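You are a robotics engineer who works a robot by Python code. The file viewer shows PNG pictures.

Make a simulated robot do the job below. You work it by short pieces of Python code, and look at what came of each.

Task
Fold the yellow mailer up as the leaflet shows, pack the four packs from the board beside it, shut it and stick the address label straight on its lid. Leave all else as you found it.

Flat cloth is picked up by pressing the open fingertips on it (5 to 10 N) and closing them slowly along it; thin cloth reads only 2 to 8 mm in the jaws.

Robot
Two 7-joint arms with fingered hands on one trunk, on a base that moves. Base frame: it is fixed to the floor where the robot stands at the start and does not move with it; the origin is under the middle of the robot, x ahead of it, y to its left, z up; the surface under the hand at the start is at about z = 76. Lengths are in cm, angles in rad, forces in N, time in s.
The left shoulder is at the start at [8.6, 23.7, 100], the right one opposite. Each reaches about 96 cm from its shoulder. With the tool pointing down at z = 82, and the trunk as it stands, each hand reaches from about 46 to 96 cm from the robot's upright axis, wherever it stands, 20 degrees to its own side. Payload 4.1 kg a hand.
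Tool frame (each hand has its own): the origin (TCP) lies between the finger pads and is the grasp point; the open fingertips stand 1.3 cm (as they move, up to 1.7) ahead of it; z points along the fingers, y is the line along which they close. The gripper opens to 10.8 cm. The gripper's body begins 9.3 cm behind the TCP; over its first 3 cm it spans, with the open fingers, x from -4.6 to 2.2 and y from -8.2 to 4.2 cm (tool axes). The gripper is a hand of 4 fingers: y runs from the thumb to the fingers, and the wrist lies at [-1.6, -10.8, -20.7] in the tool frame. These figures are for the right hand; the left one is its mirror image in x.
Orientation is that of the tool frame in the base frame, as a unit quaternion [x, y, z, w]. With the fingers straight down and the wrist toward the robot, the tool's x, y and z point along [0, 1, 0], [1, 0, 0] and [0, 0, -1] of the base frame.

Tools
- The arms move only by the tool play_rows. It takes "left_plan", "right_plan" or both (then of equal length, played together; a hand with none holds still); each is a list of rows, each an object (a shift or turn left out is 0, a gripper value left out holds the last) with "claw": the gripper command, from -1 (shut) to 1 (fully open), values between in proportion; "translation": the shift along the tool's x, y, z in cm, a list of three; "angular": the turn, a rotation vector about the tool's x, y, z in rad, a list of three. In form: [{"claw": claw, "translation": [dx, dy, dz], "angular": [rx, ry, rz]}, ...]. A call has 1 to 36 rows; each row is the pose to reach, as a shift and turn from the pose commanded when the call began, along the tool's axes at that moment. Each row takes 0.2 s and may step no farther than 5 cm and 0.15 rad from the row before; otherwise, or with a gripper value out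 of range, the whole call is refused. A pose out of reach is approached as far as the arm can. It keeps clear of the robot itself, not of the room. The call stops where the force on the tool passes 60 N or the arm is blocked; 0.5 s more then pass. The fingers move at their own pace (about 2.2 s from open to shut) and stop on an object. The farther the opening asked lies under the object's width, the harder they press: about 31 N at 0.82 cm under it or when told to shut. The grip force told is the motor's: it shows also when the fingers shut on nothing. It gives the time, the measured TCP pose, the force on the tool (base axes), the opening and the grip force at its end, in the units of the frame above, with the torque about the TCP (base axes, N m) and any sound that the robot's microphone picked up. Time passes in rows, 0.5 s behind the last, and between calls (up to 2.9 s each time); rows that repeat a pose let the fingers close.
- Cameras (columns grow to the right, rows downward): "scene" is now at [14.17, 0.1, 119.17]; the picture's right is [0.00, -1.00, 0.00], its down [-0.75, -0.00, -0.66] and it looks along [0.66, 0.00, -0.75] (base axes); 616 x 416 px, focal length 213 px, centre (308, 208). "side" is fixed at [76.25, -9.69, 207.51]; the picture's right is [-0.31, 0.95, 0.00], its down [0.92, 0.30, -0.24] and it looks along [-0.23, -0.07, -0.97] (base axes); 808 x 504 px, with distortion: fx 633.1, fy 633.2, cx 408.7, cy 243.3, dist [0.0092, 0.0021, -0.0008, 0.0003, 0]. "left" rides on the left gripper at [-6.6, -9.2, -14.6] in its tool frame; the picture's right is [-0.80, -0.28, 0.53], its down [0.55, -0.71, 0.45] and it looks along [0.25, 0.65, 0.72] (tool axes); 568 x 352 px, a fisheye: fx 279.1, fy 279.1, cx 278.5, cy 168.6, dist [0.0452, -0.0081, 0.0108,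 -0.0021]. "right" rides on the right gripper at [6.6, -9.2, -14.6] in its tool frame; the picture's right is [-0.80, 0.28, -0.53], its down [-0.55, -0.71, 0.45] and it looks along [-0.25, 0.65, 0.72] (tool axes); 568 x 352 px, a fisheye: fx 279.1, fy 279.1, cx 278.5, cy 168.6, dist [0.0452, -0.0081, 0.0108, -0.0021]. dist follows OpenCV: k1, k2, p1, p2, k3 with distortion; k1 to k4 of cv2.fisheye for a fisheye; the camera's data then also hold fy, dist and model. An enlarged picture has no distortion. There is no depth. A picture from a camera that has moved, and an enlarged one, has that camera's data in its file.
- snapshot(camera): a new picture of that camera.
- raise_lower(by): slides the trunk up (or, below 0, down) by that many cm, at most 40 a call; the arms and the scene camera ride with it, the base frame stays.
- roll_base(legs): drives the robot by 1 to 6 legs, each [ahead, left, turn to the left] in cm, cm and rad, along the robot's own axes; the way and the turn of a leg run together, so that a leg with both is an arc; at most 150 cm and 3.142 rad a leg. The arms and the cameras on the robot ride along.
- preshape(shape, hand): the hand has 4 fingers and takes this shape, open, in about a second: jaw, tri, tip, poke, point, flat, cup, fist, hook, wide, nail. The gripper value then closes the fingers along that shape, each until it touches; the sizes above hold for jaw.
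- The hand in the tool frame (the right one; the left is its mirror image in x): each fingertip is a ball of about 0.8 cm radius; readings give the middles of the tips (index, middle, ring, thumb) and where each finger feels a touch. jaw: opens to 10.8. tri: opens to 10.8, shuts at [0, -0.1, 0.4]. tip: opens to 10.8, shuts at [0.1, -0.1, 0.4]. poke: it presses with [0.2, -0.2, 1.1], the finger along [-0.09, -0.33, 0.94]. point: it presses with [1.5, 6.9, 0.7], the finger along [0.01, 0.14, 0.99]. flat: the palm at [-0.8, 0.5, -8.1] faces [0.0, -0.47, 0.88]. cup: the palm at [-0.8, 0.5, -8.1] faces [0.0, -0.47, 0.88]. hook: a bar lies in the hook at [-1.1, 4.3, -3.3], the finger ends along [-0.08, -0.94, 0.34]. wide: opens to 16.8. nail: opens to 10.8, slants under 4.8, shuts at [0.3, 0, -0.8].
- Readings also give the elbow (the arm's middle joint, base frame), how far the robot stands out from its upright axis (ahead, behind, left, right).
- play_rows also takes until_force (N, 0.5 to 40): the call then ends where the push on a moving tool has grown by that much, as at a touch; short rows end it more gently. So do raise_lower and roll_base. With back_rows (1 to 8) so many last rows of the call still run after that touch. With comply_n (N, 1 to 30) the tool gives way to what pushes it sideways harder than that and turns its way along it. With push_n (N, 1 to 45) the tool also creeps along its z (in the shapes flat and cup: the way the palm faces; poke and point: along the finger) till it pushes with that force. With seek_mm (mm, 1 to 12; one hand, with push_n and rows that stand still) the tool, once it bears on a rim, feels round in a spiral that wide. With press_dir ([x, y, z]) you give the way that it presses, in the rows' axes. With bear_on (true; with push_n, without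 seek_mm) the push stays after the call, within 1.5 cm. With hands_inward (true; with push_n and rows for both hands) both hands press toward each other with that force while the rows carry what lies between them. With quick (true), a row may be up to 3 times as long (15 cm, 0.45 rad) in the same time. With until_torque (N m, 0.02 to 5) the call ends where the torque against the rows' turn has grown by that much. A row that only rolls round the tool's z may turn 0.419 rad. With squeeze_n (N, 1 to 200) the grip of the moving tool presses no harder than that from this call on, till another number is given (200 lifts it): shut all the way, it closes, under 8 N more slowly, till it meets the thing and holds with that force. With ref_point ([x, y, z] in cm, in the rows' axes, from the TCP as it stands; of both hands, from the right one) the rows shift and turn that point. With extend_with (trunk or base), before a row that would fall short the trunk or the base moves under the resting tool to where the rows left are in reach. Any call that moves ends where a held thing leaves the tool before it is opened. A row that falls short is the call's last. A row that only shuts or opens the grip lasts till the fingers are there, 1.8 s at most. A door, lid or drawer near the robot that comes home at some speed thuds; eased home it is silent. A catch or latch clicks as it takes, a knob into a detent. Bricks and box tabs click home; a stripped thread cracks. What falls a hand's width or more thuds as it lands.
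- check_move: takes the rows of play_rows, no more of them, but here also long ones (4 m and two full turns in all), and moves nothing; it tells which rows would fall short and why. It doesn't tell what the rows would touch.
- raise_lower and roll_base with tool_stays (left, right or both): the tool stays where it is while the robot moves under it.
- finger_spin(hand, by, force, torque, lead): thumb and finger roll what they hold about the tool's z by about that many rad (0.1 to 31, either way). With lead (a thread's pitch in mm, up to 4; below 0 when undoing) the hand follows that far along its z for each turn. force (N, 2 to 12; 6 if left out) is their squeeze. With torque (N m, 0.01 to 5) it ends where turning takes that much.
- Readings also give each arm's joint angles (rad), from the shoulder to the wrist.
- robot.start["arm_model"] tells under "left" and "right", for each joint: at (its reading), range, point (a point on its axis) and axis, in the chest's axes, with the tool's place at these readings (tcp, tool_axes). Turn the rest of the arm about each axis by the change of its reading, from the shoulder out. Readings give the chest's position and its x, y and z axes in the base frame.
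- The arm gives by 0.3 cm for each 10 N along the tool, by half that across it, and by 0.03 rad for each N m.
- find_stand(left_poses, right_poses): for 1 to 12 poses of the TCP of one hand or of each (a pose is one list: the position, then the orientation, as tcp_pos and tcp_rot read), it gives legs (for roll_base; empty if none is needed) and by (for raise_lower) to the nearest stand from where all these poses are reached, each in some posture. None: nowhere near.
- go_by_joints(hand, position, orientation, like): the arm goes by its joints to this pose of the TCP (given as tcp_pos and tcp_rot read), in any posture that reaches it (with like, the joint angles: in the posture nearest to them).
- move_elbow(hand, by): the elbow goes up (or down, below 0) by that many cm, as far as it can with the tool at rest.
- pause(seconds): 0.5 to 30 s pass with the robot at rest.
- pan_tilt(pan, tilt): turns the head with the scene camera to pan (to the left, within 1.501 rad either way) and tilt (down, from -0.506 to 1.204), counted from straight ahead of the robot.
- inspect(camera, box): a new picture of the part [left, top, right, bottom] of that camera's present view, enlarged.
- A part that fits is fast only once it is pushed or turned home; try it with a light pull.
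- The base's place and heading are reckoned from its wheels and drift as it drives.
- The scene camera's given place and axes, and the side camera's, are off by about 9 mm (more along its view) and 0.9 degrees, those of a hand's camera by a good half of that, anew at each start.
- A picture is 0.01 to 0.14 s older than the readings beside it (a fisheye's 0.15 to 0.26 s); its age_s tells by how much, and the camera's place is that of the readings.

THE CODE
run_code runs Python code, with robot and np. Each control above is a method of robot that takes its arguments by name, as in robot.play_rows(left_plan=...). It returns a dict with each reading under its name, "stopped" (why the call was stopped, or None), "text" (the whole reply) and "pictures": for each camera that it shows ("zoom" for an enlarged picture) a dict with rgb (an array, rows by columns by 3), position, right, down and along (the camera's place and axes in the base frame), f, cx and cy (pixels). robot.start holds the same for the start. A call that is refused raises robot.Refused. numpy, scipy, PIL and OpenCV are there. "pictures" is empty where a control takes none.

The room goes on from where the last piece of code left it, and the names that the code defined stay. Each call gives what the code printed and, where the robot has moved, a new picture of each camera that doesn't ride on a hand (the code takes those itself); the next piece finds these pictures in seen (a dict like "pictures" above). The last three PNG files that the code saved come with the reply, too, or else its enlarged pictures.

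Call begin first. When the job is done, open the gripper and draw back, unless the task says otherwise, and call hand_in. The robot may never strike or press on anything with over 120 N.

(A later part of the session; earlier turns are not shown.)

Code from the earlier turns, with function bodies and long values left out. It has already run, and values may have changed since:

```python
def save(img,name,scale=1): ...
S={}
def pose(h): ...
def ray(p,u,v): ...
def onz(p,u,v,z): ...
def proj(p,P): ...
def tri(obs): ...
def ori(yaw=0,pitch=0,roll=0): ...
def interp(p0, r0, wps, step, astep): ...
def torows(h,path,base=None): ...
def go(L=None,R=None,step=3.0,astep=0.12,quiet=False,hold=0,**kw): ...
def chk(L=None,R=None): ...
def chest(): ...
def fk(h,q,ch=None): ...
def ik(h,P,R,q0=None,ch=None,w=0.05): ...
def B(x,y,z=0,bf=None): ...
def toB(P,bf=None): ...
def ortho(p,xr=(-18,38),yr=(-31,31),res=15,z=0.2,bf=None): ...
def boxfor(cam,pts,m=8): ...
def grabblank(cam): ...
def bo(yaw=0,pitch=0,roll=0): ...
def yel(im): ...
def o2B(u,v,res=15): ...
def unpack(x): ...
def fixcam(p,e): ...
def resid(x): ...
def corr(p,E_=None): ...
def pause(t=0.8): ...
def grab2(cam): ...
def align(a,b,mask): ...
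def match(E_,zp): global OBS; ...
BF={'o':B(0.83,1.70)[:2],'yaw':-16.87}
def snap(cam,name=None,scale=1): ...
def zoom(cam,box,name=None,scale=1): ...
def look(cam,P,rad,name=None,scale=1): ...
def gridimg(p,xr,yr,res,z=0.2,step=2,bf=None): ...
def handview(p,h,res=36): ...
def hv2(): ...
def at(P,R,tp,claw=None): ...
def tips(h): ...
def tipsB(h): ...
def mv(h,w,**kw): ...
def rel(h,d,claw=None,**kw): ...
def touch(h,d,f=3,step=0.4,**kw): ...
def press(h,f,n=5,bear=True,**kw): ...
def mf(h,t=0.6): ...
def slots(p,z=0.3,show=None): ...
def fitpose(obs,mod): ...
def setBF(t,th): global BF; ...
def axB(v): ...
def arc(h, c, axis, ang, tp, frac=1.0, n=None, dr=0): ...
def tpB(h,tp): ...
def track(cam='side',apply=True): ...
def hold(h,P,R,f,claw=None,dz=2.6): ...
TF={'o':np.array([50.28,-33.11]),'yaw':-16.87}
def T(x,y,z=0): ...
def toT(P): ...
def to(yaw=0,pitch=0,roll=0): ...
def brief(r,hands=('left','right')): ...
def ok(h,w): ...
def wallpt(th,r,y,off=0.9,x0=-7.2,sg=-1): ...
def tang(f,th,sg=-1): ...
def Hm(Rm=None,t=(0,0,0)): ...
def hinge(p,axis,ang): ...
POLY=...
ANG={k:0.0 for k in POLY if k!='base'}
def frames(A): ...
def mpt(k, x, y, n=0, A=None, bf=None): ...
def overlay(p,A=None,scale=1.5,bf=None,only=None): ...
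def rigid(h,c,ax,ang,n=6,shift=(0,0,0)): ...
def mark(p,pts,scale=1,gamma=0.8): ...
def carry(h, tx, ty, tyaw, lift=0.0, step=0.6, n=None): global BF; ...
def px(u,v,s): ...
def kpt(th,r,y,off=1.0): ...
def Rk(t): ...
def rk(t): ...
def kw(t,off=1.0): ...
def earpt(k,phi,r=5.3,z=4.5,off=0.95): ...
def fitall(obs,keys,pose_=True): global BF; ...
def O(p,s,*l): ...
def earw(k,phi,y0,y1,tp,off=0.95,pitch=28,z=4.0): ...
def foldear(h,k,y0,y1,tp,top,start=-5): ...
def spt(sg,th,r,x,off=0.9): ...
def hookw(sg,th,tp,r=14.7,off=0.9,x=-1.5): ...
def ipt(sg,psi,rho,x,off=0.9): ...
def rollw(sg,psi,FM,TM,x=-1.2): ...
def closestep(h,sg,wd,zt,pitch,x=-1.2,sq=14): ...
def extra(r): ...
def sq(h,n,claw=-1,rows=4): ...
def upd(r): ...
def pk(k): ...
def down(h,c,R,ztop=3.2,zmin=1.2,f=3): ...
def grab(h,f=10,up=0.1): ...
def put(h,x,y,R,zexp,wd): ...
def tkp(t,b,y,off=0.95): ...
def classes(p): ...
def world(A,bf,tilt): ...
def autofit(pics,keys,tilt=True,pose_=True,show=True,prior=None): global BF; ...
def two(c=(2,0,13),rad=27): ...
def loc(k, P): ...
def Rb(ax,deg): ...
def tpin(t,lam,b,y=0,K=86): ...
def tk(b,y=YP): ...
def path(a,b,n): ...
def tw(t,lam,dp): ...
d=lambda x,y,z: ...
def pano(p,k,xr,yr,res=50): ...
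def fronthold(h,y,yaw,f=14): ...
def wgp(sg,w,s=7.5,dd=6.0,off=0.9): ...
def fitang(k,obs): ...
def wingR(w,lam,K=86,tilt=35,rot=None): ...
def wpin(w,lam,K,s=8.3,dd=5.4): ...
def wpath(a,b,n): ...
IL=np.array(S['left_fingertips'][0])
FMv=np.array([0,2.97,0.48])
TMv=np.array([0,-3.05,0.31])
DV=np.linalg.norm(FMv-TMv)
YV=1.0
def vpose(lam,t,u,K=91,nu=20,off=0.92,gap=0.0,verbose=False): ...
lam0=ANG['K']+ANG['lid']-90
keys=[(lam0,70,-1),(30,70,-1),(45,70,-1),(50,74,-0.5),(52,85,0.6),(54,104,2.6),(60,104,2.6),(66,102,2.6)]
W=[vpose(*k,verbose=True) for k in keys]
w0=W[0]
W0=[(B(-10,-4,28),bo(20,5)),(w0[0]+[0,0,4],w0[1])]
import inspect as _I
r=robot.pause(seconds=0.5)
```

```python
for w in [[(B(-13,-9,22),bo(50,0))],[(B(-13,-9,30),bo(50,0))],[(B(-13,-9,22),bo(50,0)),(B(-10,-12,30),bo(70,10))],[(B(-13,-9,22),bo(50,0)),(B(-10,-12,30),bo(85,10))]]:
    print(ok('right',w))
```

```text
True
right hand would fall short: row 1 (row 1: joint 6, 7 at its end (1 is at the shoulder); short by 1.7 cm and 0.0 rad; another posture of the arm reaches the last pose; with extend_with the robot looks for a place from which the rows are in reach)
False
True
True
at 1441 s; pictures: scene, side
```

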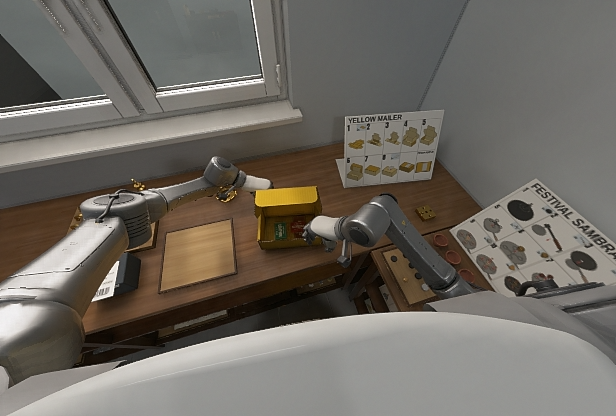

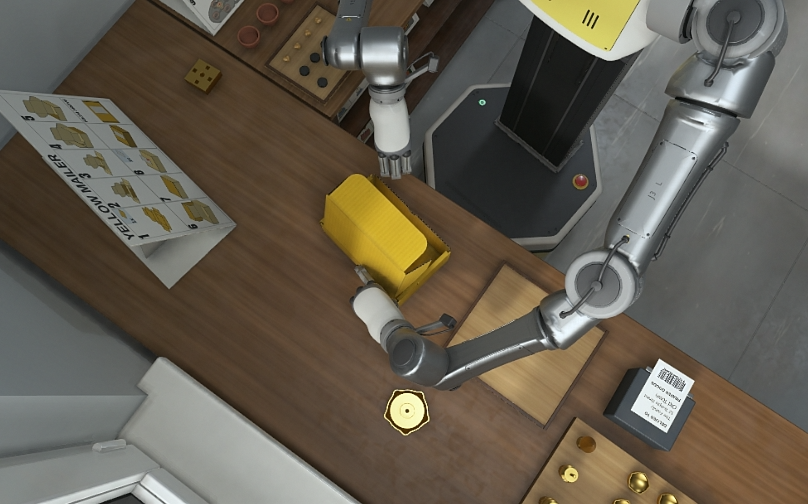

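```python
r=mv('right',[(B(-13,-9,22),bo(50,0)),(B(-10,-12,30),bo(85,10))])
print(r['right_joint angles'] if 'right_joint angles' in r else r.keys(), r.get('right_elbow'))
r=robot.move_elbow(hand='right',by=25); upd(r); print(r['text'])
```

```text
t=1444.0 stopped=None
 right B[-10.06 -11.98  30.06] F [ 0.  -0.2 -0.2] w 4.38 g 0.1 el [  4. -47. 101.]
[0.326, 0.494, -0.024, 2.126, -1.803, 1.716, 2.512] [4.44, -46.68, 100.64]
clock: 1445.9
left_tcp_pos: [60.73, -20.79, 81.13]
left_tcp_rot: [0.961, -0.252, -0.053, 0.098]
left_force: [0.5, -0.2, 0.4]
left_wrist_torque: [0.0, -0.04, -0.04]
left_width: 10.34
left_grip_force: 0.0
left_shape: point
left_fingertips: [[-1.49, 6.89, 0.02], [1.07, -0.71, -6.04], [2.68, -1.02, -6.78], [-1.09, 3.3, -2.94]]
left_joint angles: [0.983, 0.478, -1.508, 0.733, -0.581, 0.969, 1.304]
left_elbow: [50.52, 14.46, 113.39]
right_tcp_pos: [33.9, -29.09, 105.97]
right_tcp_rot: [0.278, 0.956, 0.084, 0.027]
right_force: [0.2, -0.9, -0.6]
right_wrist_torque: [0.03, 0.0, 0.02]
right_width: 4.38
right_grip_force: 0.0
right_shape: jaw
right_fingertips: [[0.83, 3.02, 0.4], [-1.02, 2.92, 0.55], [-2.81, 3.01, 0.07], [-0.23, -3.05, 0.31]]
right_joint angles: [0.764, 1.262, -0.944, 2.145, -1.386, 0.742, 2.532]
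right_elbow: [1.82, -62.77, 125.93]
trunk travel left (down, up): [-82.2, 11.8]
robot x, y, heading: [-0.28, -0.3, -0.408]
stands out: [72.9, 28.9, 40.7, 64.4]
chest position: [0.5, -0.3, 131.74]
chest axes: [[0.9181, -0.3963, -0.0041], [0.3963, 0.9181, 0.0008], [0.0035, -0.0024, 1.0]]
head pan, tilt: [-0.15, 0.977]
at 1446 s; pictures: scene, side
```

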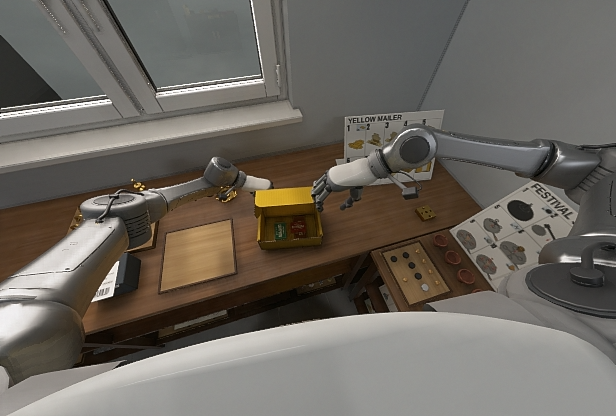

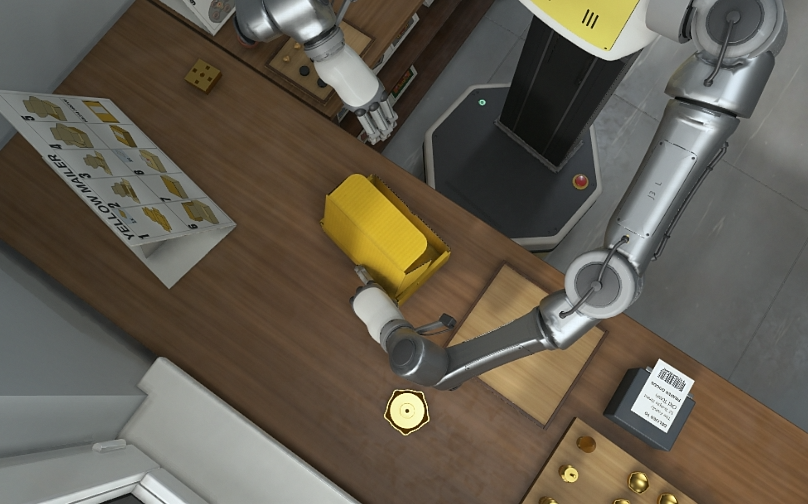

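```python
keys=[(12,70,-1),(30,70,-1),(45,70,-1),(50,74,-0.5),(52,85,0.6),(54,104,2.6),(60,104,2.6),(66,102,2.6)]
p0=vpose(*keys[0])
pre=[(B(-8,-10,31),bo(50,10)),(p0[0]+np.array([0,0,6]),p0[1])]
path=[vpose(*k)[:2] for k in keys]
print(ok('right',pre))
print(ok('right',pre+path))
print(type(p0[1]))
```

```text
True
right hand would fall short: row 10 (row 10: joint 6, 7 at its end (1 is at the shoulder); short by 1.3 cm and 0.087 rad; another posture of the arm reaches the last pose; with extend_with the robot looks for a place from which the rows are in reach)
False
<class 'scipy.spatial.transform._rotation.Rotation'>
at 1446 s; pictures: scene, side
```

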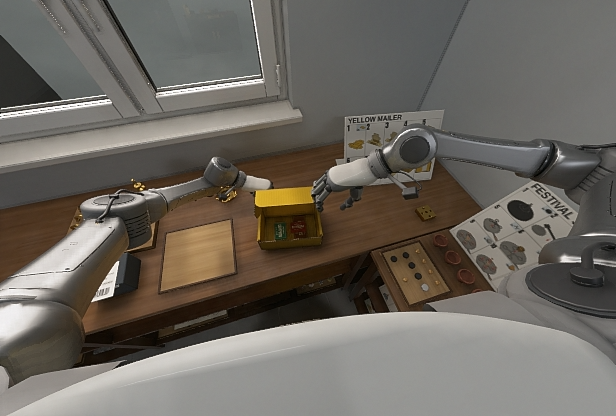

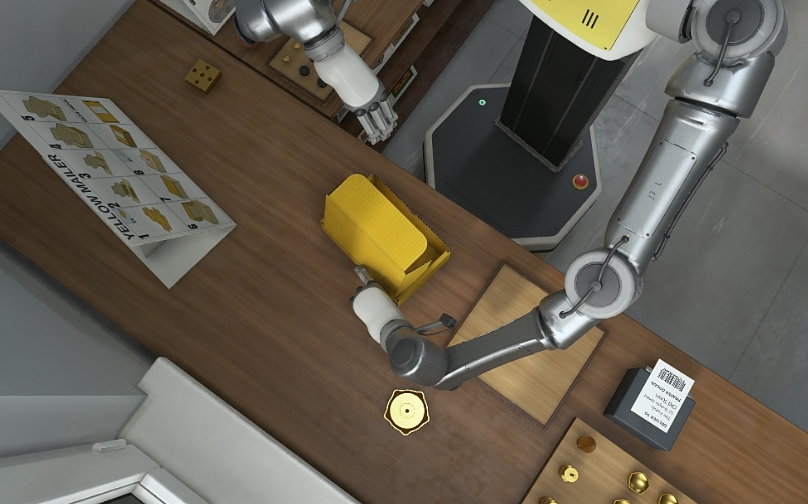

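```python
r=mv('right',pre)
print(r['right_joint angles'],r['right_elbow'])
print(ok('right',path))
am=robot.start['arm_model']['right']
print(am if not isinstance(am,dict) else {k:(v if k!='joints' else [ (j['range']) for j in v]) for k,v in am.items()})
```

```text
t=1451.1 stopped=None
 right B[ 1.49  1.1  29.54] F [ 0.1  0.1 -0.2] w 4.38 g 0.0 el [ 29. -44. 149.]
[1.963, 0.62, -2.103, 2.206, 0.974, -1.014, 2.278] [29.24, -43.5, 149.24]
True
{'at': [1.60396, 1.11212, -0.75102, 1.88984, -1.73765, 1.80938, -2.0752], 'range': [[-1.15192, 2.96706], [-0.40143, 2.56563], [-2.56563, 2.56563], [0.03491, 2.51327], [-2.86234, 2.86234], [-2.00713, 2.00713], [-3.00197, 3.00197]], 'point': [[6.61, -16.62, 0.05], [8.78, -23.32, 2.2], [16.66, -31.21, 4.94], [36.54, -47.5, 13.15], [41.49, -39.91, 19.44], [42.11, -17.67, 26.59], [45.45, -17.67, 22.22]], 'axis': [[-0.0012, -0.9555, 0.295], [0.0369, -0.2948, -0.9548], [0.6866, -0.6868, 0.2386], [-0.5559, -0.2844, 0.7811], [0.2295, 0.8506, 0.4731], [-0.6955, 0.4834, -0.5316], [0.6074, 0.0002, -0.7944]], 'slides': [False, False, False, False, False, False, False], 'tcp': [53.07, -16.04, 5.97], 'tool_axes': [[-0.0001, 1.0, 0.0002], [1.0, 0.0001, 0.007], [0.007, 0.0002, -1.0]]}
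at 1451 s; pictures: scene, side
```

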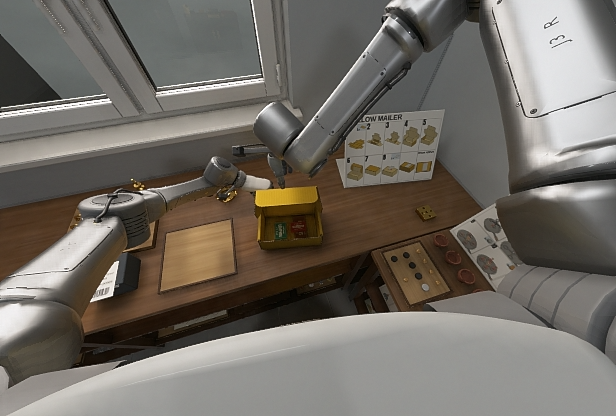

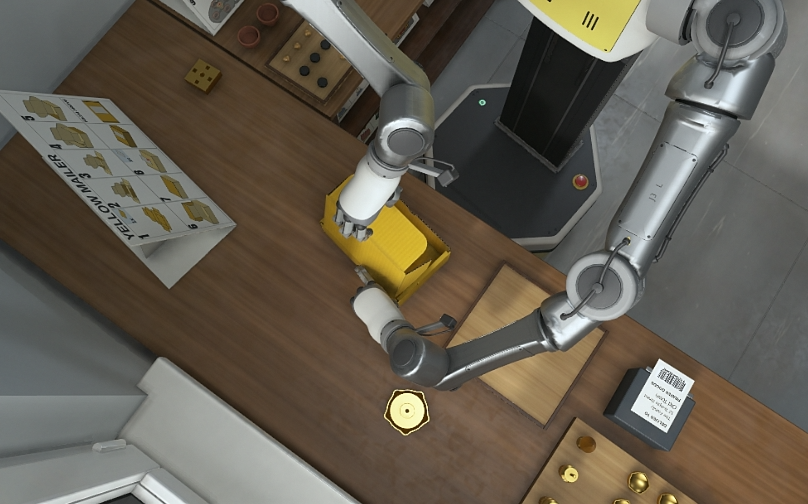

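```python
p0=vpose(*keys[0])
r=mv('right',[(p0[0]+np.array([0,0,1.5]),p0[1])])
r=mv('right',[(p0[0]+np.array([0,0,-0.6]),p0[1])],step=0.3,until_force=1.5)
print(r['text'])
pause(0.6)
look('right',B(1,1,22),10,'a.png')
look('left',B(4,2,18),14,'b.png')
```

```text
t=1452.6 stopped=None
 right B[ 1.63  0.97 24.92] F [ 0.9 -0.8  0.3] w 4.38 g 0.0 el [ 31. -44. 145.]
  >> ["stopped in row 7 (right hand): the force on the tool changed by as much as was asked; the commanded pose now lies on the row's line, as far along as the tool got"]
t=1454.7 stopped=stopped in row 7 (right hand): the force on the tool changed by as much as was asked; the commanded pose now l
 right B[ 1.61  0.87 23.13] F [0.7 0.5 0. ] w 4.48 g 0.0 el [ 31. -44. 144.]
clock: 1454.7
left_tcp_pos: [60.79, -20.71, 81.11]
left_tcp_rot: [0.961, -0.252, -0.053, 0.098]
left_force: [-0.8, -0.3, -0.1]
left_wrist_torque: [-0.01, -0.03, -0.01]
left_width: 10.34
left_grip_force: 0.1
left_shape: point
left_fingertips: [[-1.49, 6.89, 0.02], [1.07, -0.71, -6.04], [2.68, -1.02, -6.78], [-1.09, 3.3, -2.94]]
left_joint angles: [0.984, 0.482, -1.513, 0.74, -0.576, 0.963, 1.304]
left_elbow: [50.6, 14.64, 113.84]
right_tcp_pos: [50.27, -22.96, 99.13]
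right_tcp_rot: [0.853, 0.518, -0.031, -0.049]
right_force: [0.7, 0.5, 0.0]
right_wrist_torque: [0.03, -0.02, -0.01]
right_width: 4.48
right_grip_force: 0.0
right_shape: jaw
right_fingertips: [[0.83, 3.02, 0.4], [-1.01, 2.94, 0.45], [-2.81, 3.01, 0.07], [-0.23, -3.05, 0.31]]
right_joint angles: [1.824, 0.562, -2.145, 2.145, 0.82, -1.038, 2.349]
right_elbow: [31.25, -43.83, 143.97]
right joints allow a turn about the tool's z of: [2.094, -6.283]
trunk travel left (down, up): [-82.3, 11.7]
robot x, y, heading: [-0.28, -0.3, -0.408]
stands out: [72.9, 28.9, 41.0, 35.5]
chest position: [0.58, -0.23, 131.68]
chest axes: [[0.9182, -0.3962, -0.0049], [0.3962, 0.9182, -0.0005], [0.0047, -0.0015, 1.0]]
head pan, tilt: [-0.15, 0.977]
stopped in row 7 (right hand): the force on the tool changed by as much as was asked; the commanded pose now lies on the row's line, as far along as the tool got
at 1455 s; pictures: scene, side, a.png, b.png
```

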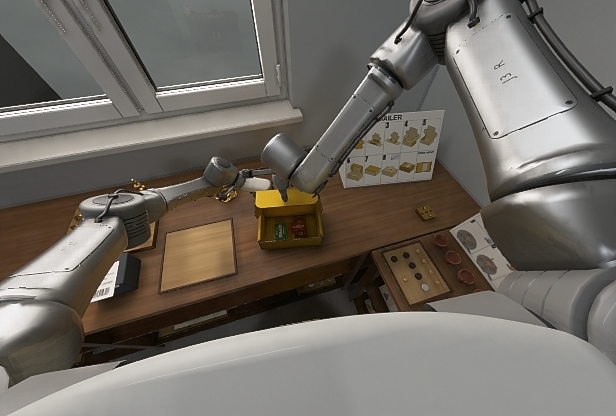

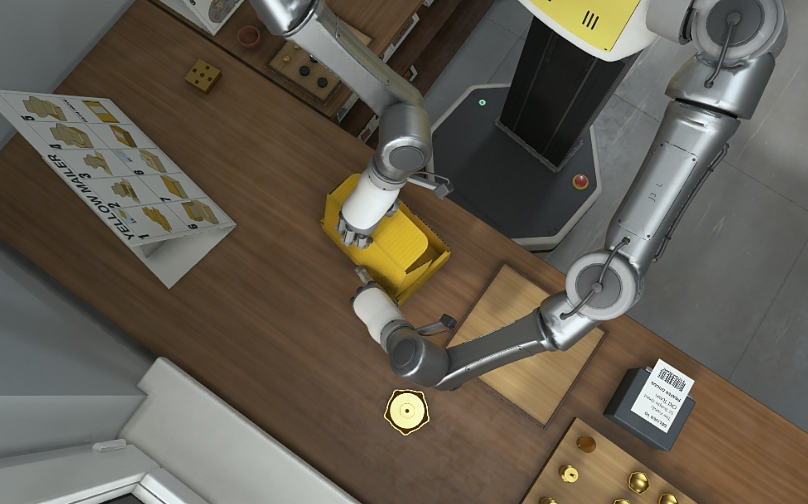

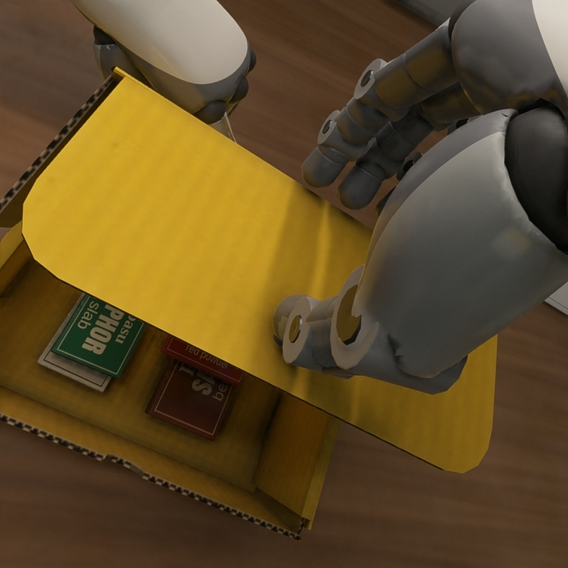

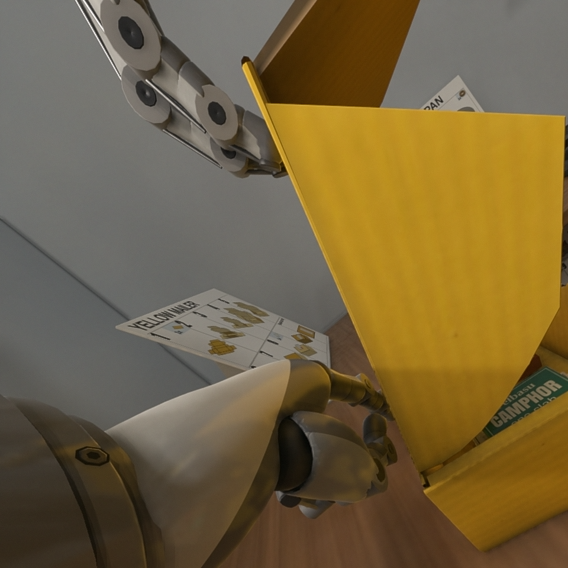

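```python
def seg(k0,k1,n):
    return [vpose(*(np.array(k0)+(np.array(k1)-np.array(k0))*i/n))[:2] for i in range(1,n+1)]
r=mv('right',seg((12,70,-1),(24,70,-1),8),step=0.6,until_force=12,hold=2)
print(r.get('right_mean force'), [k for k in r if 'touch' in k], r['text'][-300:])
pause(0.6)
look('right',B(-1,1,18),13,'a.png')
look('left',B(3,8,14),12,'b.png')
look('scene',B(0,0,12),20,'c.png')
```

```text
t=1457.8 stopped=None
 right B[-1.28  1.01 22.09] F [-0.7 -1.2  6. ] w 4.49 g 0.1 el [ 32. -44. 139.] touch [[1.25, 3.13, 1.29], [-1.41, 2.67, 1.34], None, None]
[0.49, -0.36, 4.49] ['right_touch']  [0.873, -6.283]
trunk travel left (down, up): [-82.3, 11.7]
robot x, y, heading: [-0.28, -0.3, -0.408]
stands out: [72.9, 28.9, 40.7, 35.6]
chest position: [0.48, -0.08, 131.83]
chest axes: [[0.9182, -0.3962, -0.0042], [0.3962, 0.9182, -0.0004], [0.004, -0.0013, 1.0]]
head pan, tilt: [-0.15, 0.977]
at 1458 s; pictures: scene, side, a.png, b.png, c.png
```

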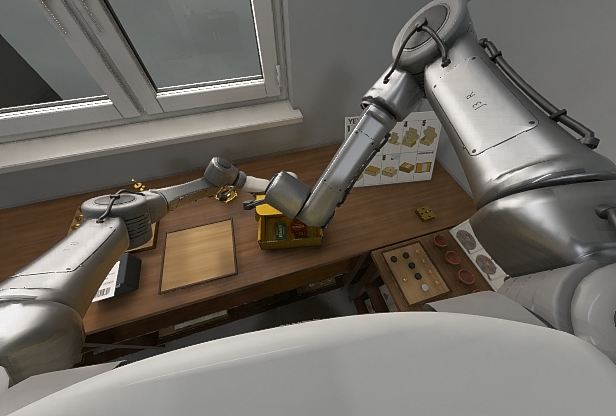

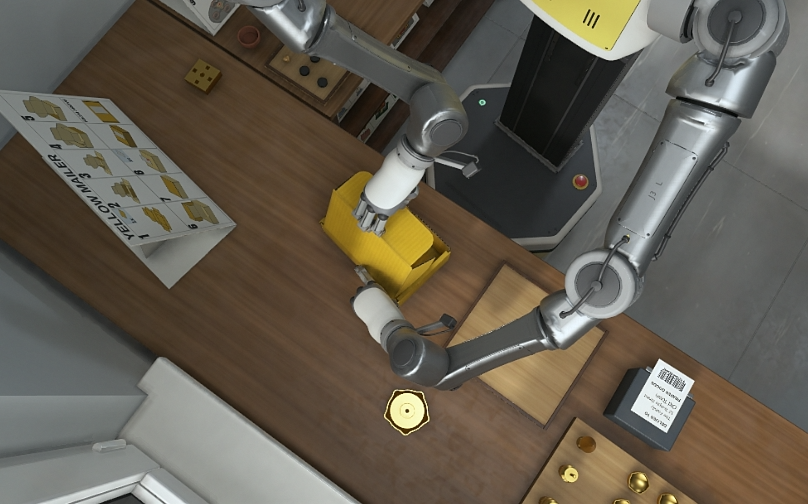

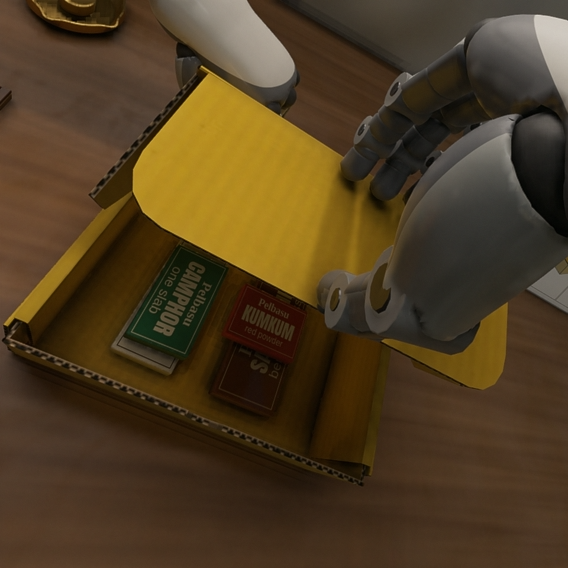

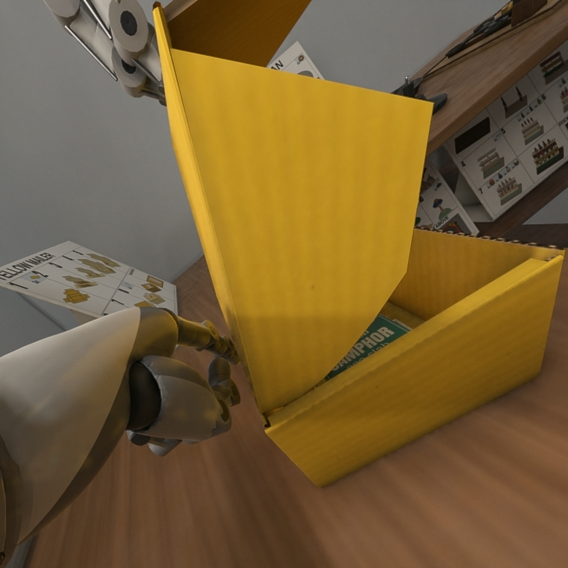

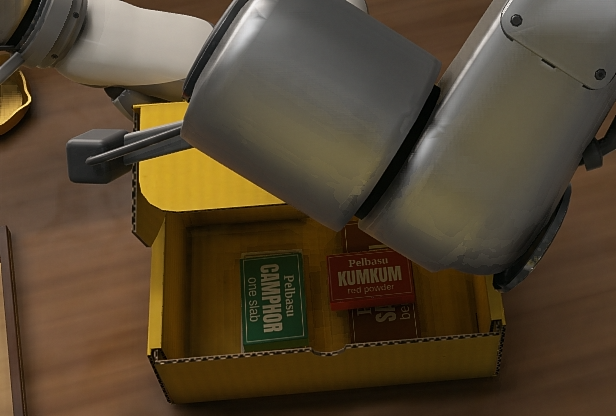

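```python
r=mv('right',seg((24,70,-1),(36,70,-1),8),step=0.6,until_force=8,hold=2)
print(r.get('right_mean force'), r.get('right_wrist_torque'))
pause(0.6)
look('right',B(-1,-1,14),15,'a.png')
look('left',B(1,8,12),12,'b.png')
look('side',B(0,0,12),18,'c.png')
```

```text
>> ["stopped in row 4 (right hand): the force on the tool changed by as much as was asked; the commanded pose now lies on the row's line, as far along as the tool got"]
t=1459.8 stopped=stopped in row 4 (right hand): the force on the tool changed by as much as was asked; the commanded pose now l
 right B[-2.    1.14 21.95] F [ 0.5 -0.9  3.9] w 4.40 g 0.1 el [ 32. -44. 136.] touch [[1.29, 3.04, 1.34], None, None, None]
None [-0.01, -0.08, -0.01]
at 1460 s; pictures: scene, side, a.png, b.png, c.png
```

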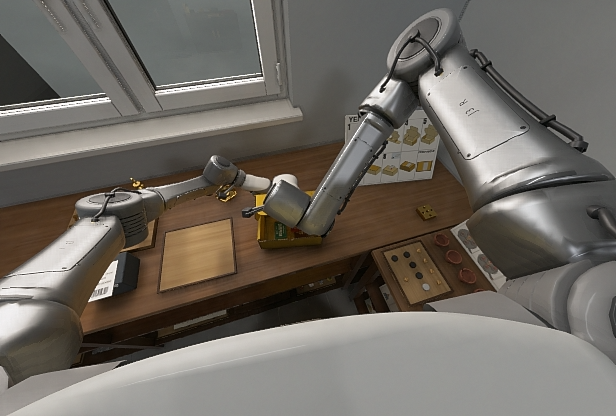

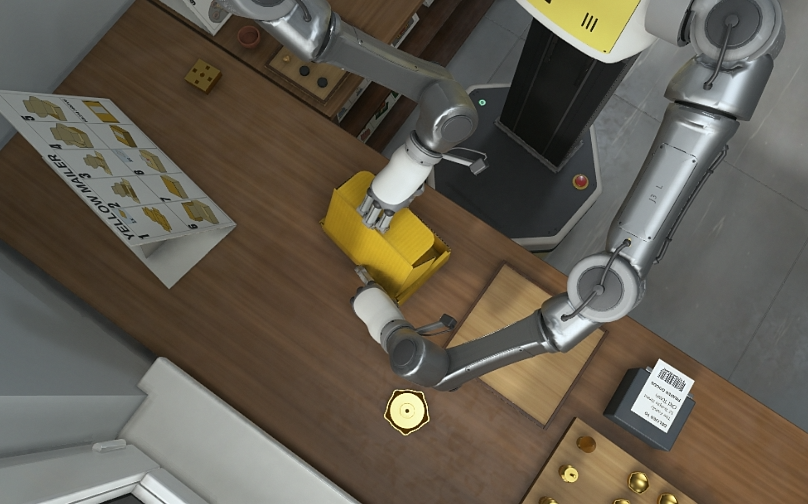

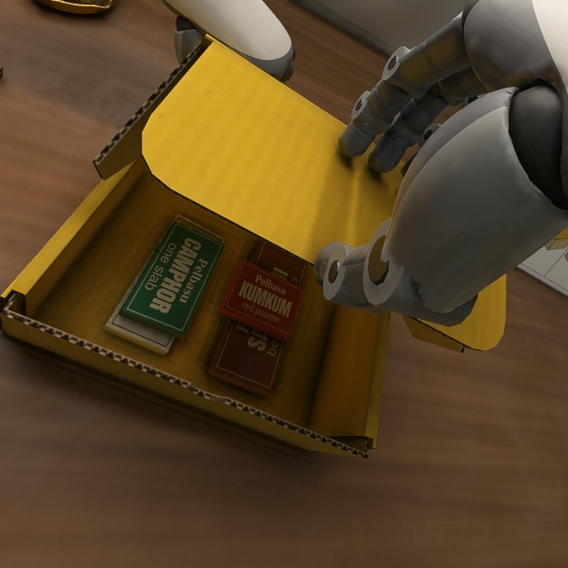

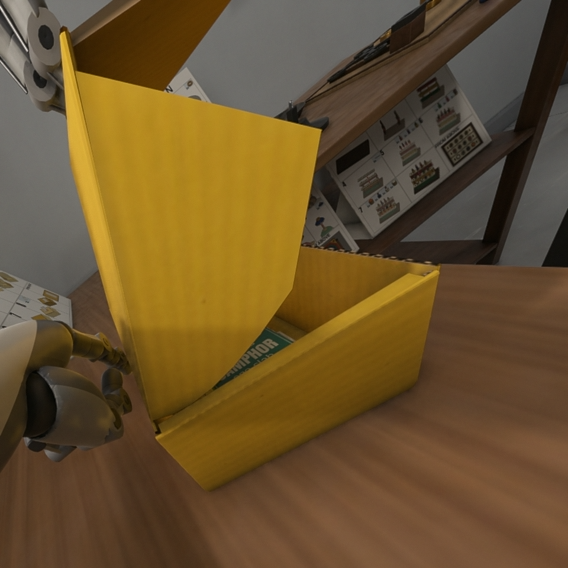

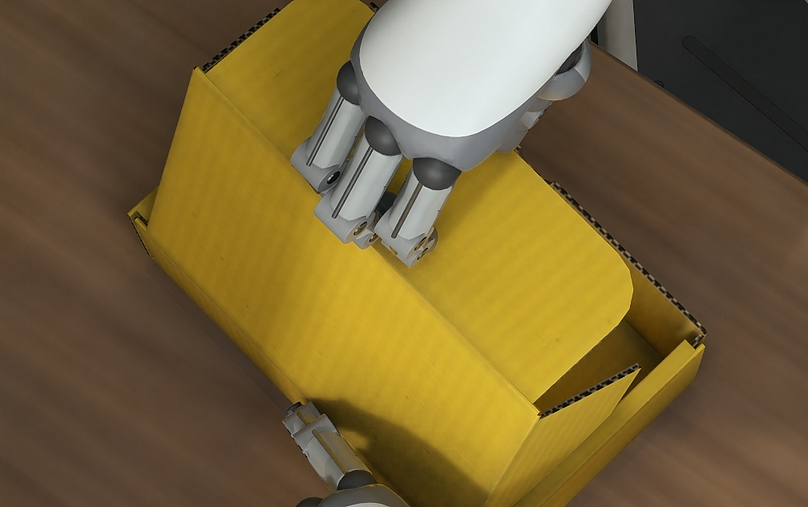

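```python
print(POLY['wL'],POLY['wR'],POLY['lid'],POLY['rL'],POLY['rR'],sep='\n')
A=dict(ANG); 
for lam in [24,27,30,40]:
    A['lid']=lam-1
    for k in ['wL','wR']:
        print(lam,k,[toB(mpt(k,x,y,0,A)).round(2).tolist() for x,y in POLY[k]])
look('left',B(5,10.6,9),4,'a.png')
look('side',B(5,-10.5,10),6,'b.png')
look('side',B(4,10.5,10),6,'c.png')
```

```text
[(15.35, 10.25), (15.6, 11.9), (16.8, 13.8), (18.8, 15.6), (21.2, 17.15), (26, 17.15), (28.4, 10.25)]
[(15.35, -10.25), (15.6, -11.9), (16.8, -13.8), (18.8, -15.6), (21.2, -17.15), (26, -17.15), (28.4, -10.25)]
[(15.05, -10.25), (29.05, -10.25), (29.05, 10.25), (15.05, 10.25)]
[(-6.95, 19.25), (-6.95, 19.85), (6.95, 19.85), (6.95, 19.25)]
[(-6.95, -19.25), (-6.95, -19.85), (6.95, -19.85), (6.95, -19.25)]
24 wL [[6.93, 10.25, 8.32], [5.33, 10.39, 7.88], [3.11, 10.54, 8.2], [0.66, 10.69, 9.3], [-1.73, 10.82, 10.86], [-3.69, 10.82, 15.24], [1.61, 10.25, 20.24]]
24 wR [[6.93, -10.25, 8.32], [5.34, -10.47, 7.88], [3.13, -10.72, 8.21], [0.68, -10.96, 9.31], [-1.7, -11.17, 10.88], [-3.66, -11.17, 15.26], [1.61, -10.25, 20.24]]
27 wL [[6.92, 10.25, 8.32], [5.34, 10.39, 7.79], [3.11, 10.54, 8.0], [0.6, 10.69, 8.96], [-1.87, 10.82, 10.4], [-4.05, 10.82, 14.67], [0.98, 10.25, 19.94]]
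27 wR [[6.92, -10.25, 8.32], [5.35, -10.47, 7.79], [3.12, -10.72, 8.01], [0.63, -10.96, 8.98], [-1.83, -11.17, 10.41], [-4.02, -11.17, 14.69], [0.98, -10.25, 19.94]]
30 wL [[6.9, 10.25, 8.31], [5.35, 10.39, 7.7], [3.11, 10.54, 7.79], [0.56, 10.69, 8.62], [-1.98, 10.82, 9.93], [-4.38, 10.82, 14.08], [0.36, 10.25, 19.6]]
30 wR [[6.9, -10.25, 8.31], [5.36, -10.47, 7.71], [3.13, -10.72, 7.8], [0.59, -10.96, 8.64], [-1.95, -11.17, 9.94], [-4.35, -11.17, 14.1], [0.36, -10.25, 19.6]]
40 wL [[6.86, 10.25, 8.28], [5.44, 10.39, 7.41], [3.22, 10.54, 7.11], [0.56, 10.69, 7.49], [-2.17, 10.82, 8.33], [-5.26, 10.82, 12.0], [-1.54, 10.25, 18.26]]
40 wR [[6.86, -10.25, 8.28], [5.45, -10.47, 7.42], [3.23, -10.72, 7.12], [0.58, -10.96, 7.51], [-2.14, -11.17, 8.35], [-5.23, -11.17, 12.03], [-1.54, -10.25, 18.26]]
at 1460 s; pictures: a.png, b.png, c.png
```

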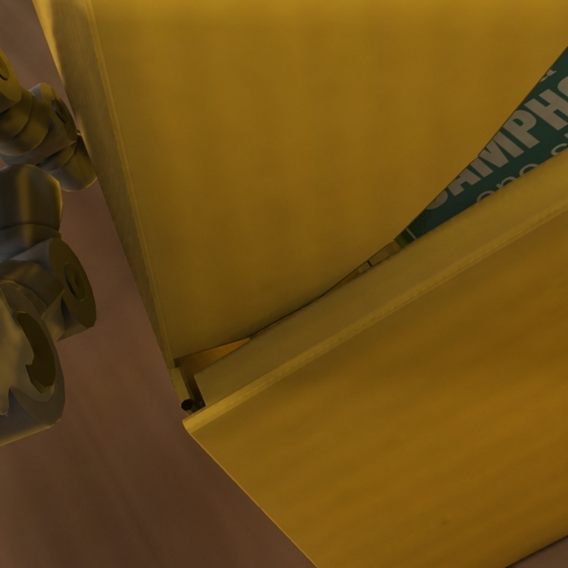

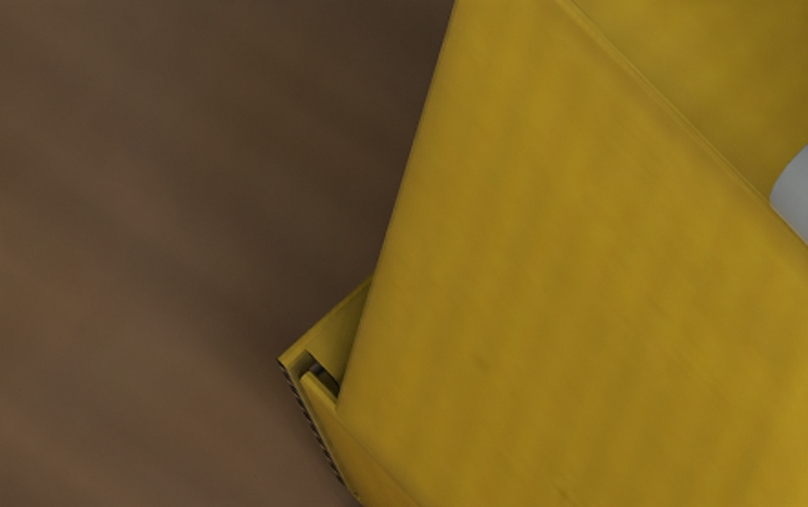

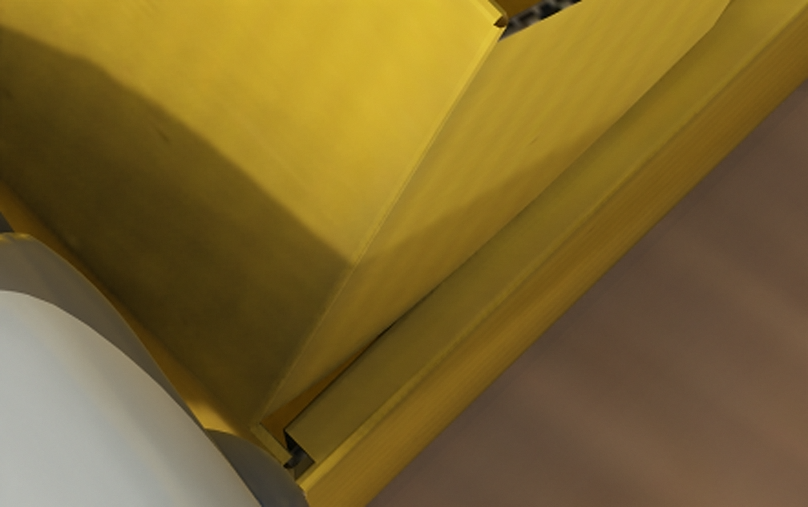

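```python
print(IL, toB(pose('left')[0]))
PL,RL=pose('left')
tip0=PL+RL.apply(IL); print(toB(tip0))
RW=bo(-70,48)
A=dict(ANG);A['lid']=25
def wingpt(k,ang,A,x=24,y=15.9,off=0.95):
    A=dict(A);A[k]=ang
    s=1 if k=='wL' else -1
    p1=mpt(k,x,s*y,off,A);p2=mpt(k,x,s*y,-off,A)
    return p1 if s*toB(p1)[1]>s*toB(p2)[1] else p2
for a in [85,95,110,123]: print(a,toB(wingpt('wL',a,A)).round(2))
wL=[at(tip0+d(3,0,2),RL,IL),at(tip0+d(4,8,8),RL,IL),at(B(11,19,17),bo(-80,35),IL),at(B(-1.5,17,15),RW,IL),at(wingpt('wL',85,A)+d(0,1.5,0),RW,IL)]
wL=[w[:2] for w in wL]
print(ok('left',wL+[at(wingpt('wL',123,A),RW,IL)[:2]]))
print(RL.as_matrix().round(2), bo(-80,35).as_matrix().round(2))
```

```text
[-1.49  6.89  0.02] [9.91 7.76 5.22]
[8.25 1.09 6.76]
85 [-1.86 11.69 13.65]
95 [-2.01 10.7  13.58]
110 [-1.94  9.21 13.61]
123 [-1.6   7.97 13.78]
True
[[ 0.87 -0.47 -0.15]
 [-0.5  -0.85 -0.16]
 [-0.05  0.22 -0.98]] [[ 0.95 -0.25 -0.17]
 [-0.3  -0.78 -0.55]
 [ 0.    0.57 -0.82]]
at 1460 s; pictures: scene, side
```

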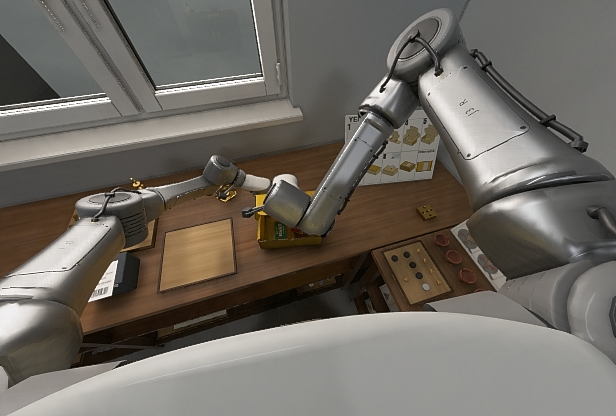

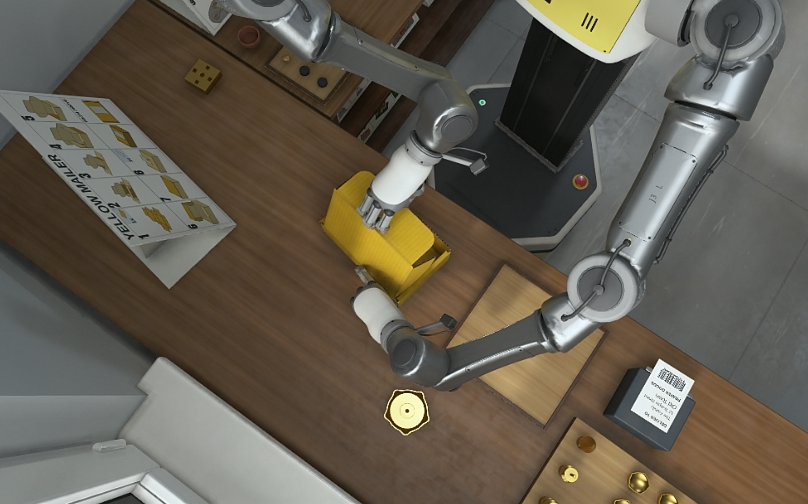

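```python
r=mv('left',wL,step=2.5)
r=pause(1.0); print('right',S.get('right_mean force') if isinstance(S,dict) else None)
r=mv('left',[at(wingpt('wL',95,A),RW,IL)[:2]],step=0.4,until_force=5,hold=2)
r=robot.pause(seconds=1.0); upd(r); print(r['left_mean force'],r['right_mean force'])
look('left',B(1,9,12),10,'a.png')
look('right',B(-1,-1,14),15,'b.png')
look('side',B(0,0,12),18,'c.png')
```

```text
t=1465.4 stopped=None
 left B[-2.15 17.86  8.52] F [ 0.   1.2 -0.1] w 10.34 g 0.1 el [ 38.  38. 105.]
right [-0.15, 0.34, 2.25]
t=1468.4 stopped=None
 left B[-2.2  15.63  8.36] F [ 0.1  0.5 -0.4] w 10.34 g 0.1 el [ 37.  37. 104.] touch [[-1.9, 7.3, 0.55], None, None, None]
[0.02, 0.47, 0.15] [0.05, 0.29, 1.66]
at 1470 s; pictures: scene, side, a.png, b.png, c.png
```

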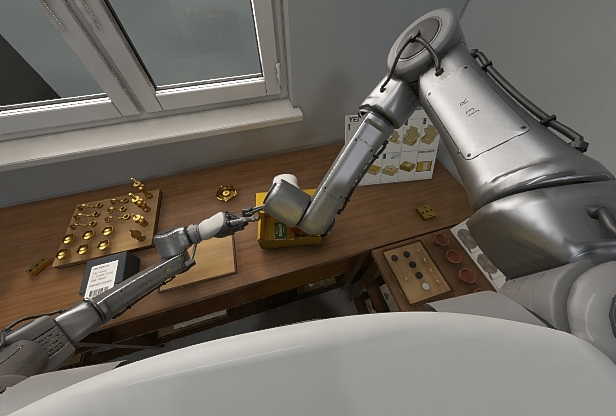

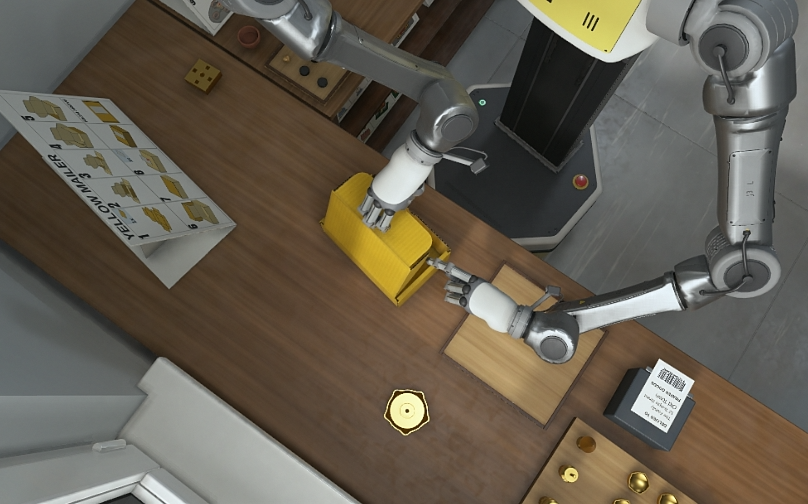

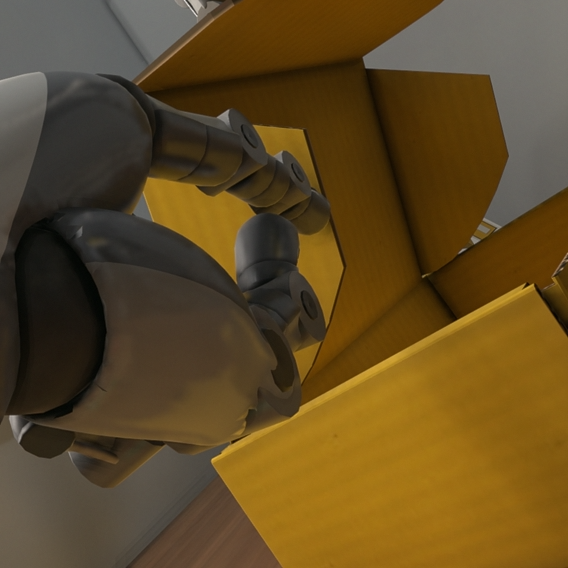

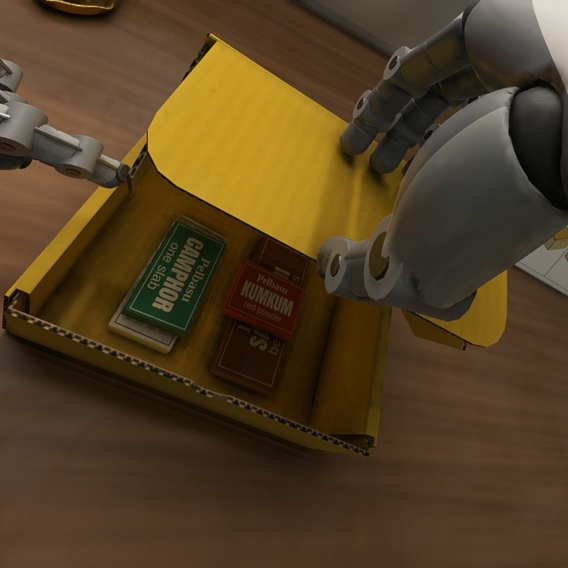

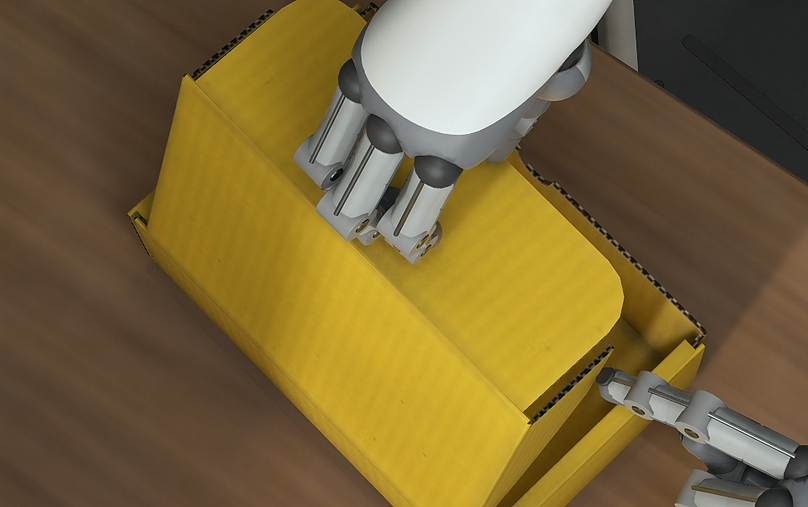

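```python
ANG['lid']=20;ANG['wL']=96;ANG['tuck']=76
pics=[look('side',B(0,0,12),22),look('right',B(-1,-1,14),18),look('left',B(0,3,13),18)]
print([type(p) for p in pics])
res=autofit(pics,['lid','tuck','wR','wL'],tilt=False)
print(res, ANG, BF)
```

```text
[<class 'dict'>, <class 'dict'>, <class 'dict'>]
{'lid': 18.2, 'tuck': 78.7, 'wR': 82.1, 'wL': 88.8} tilt 0 T [-4.8  9.1] -10.72
None {'F': 85.88470173014028, 'K': 91.06899447588486, 'lid': 18.19175047687046, 'tuck': 78.66608455807184, 'eFL': 83.93011750109252, 'eKL': 89.80867483779448, 'sL': 88, 'rL': 90, 'iL': 90, 'wL': 88.80142122299478, 'eFR': 84, 'eKR': 84, 'sR': 90, 'rR': 90, 'iR': 90, 'wR': 82.10038853281858} {'o': array([ 48.32, -23.01]), 'yaw': np.float64(-27.590367150541997)}
at 1470 s; pictures: b.png, c.png, a.png
```

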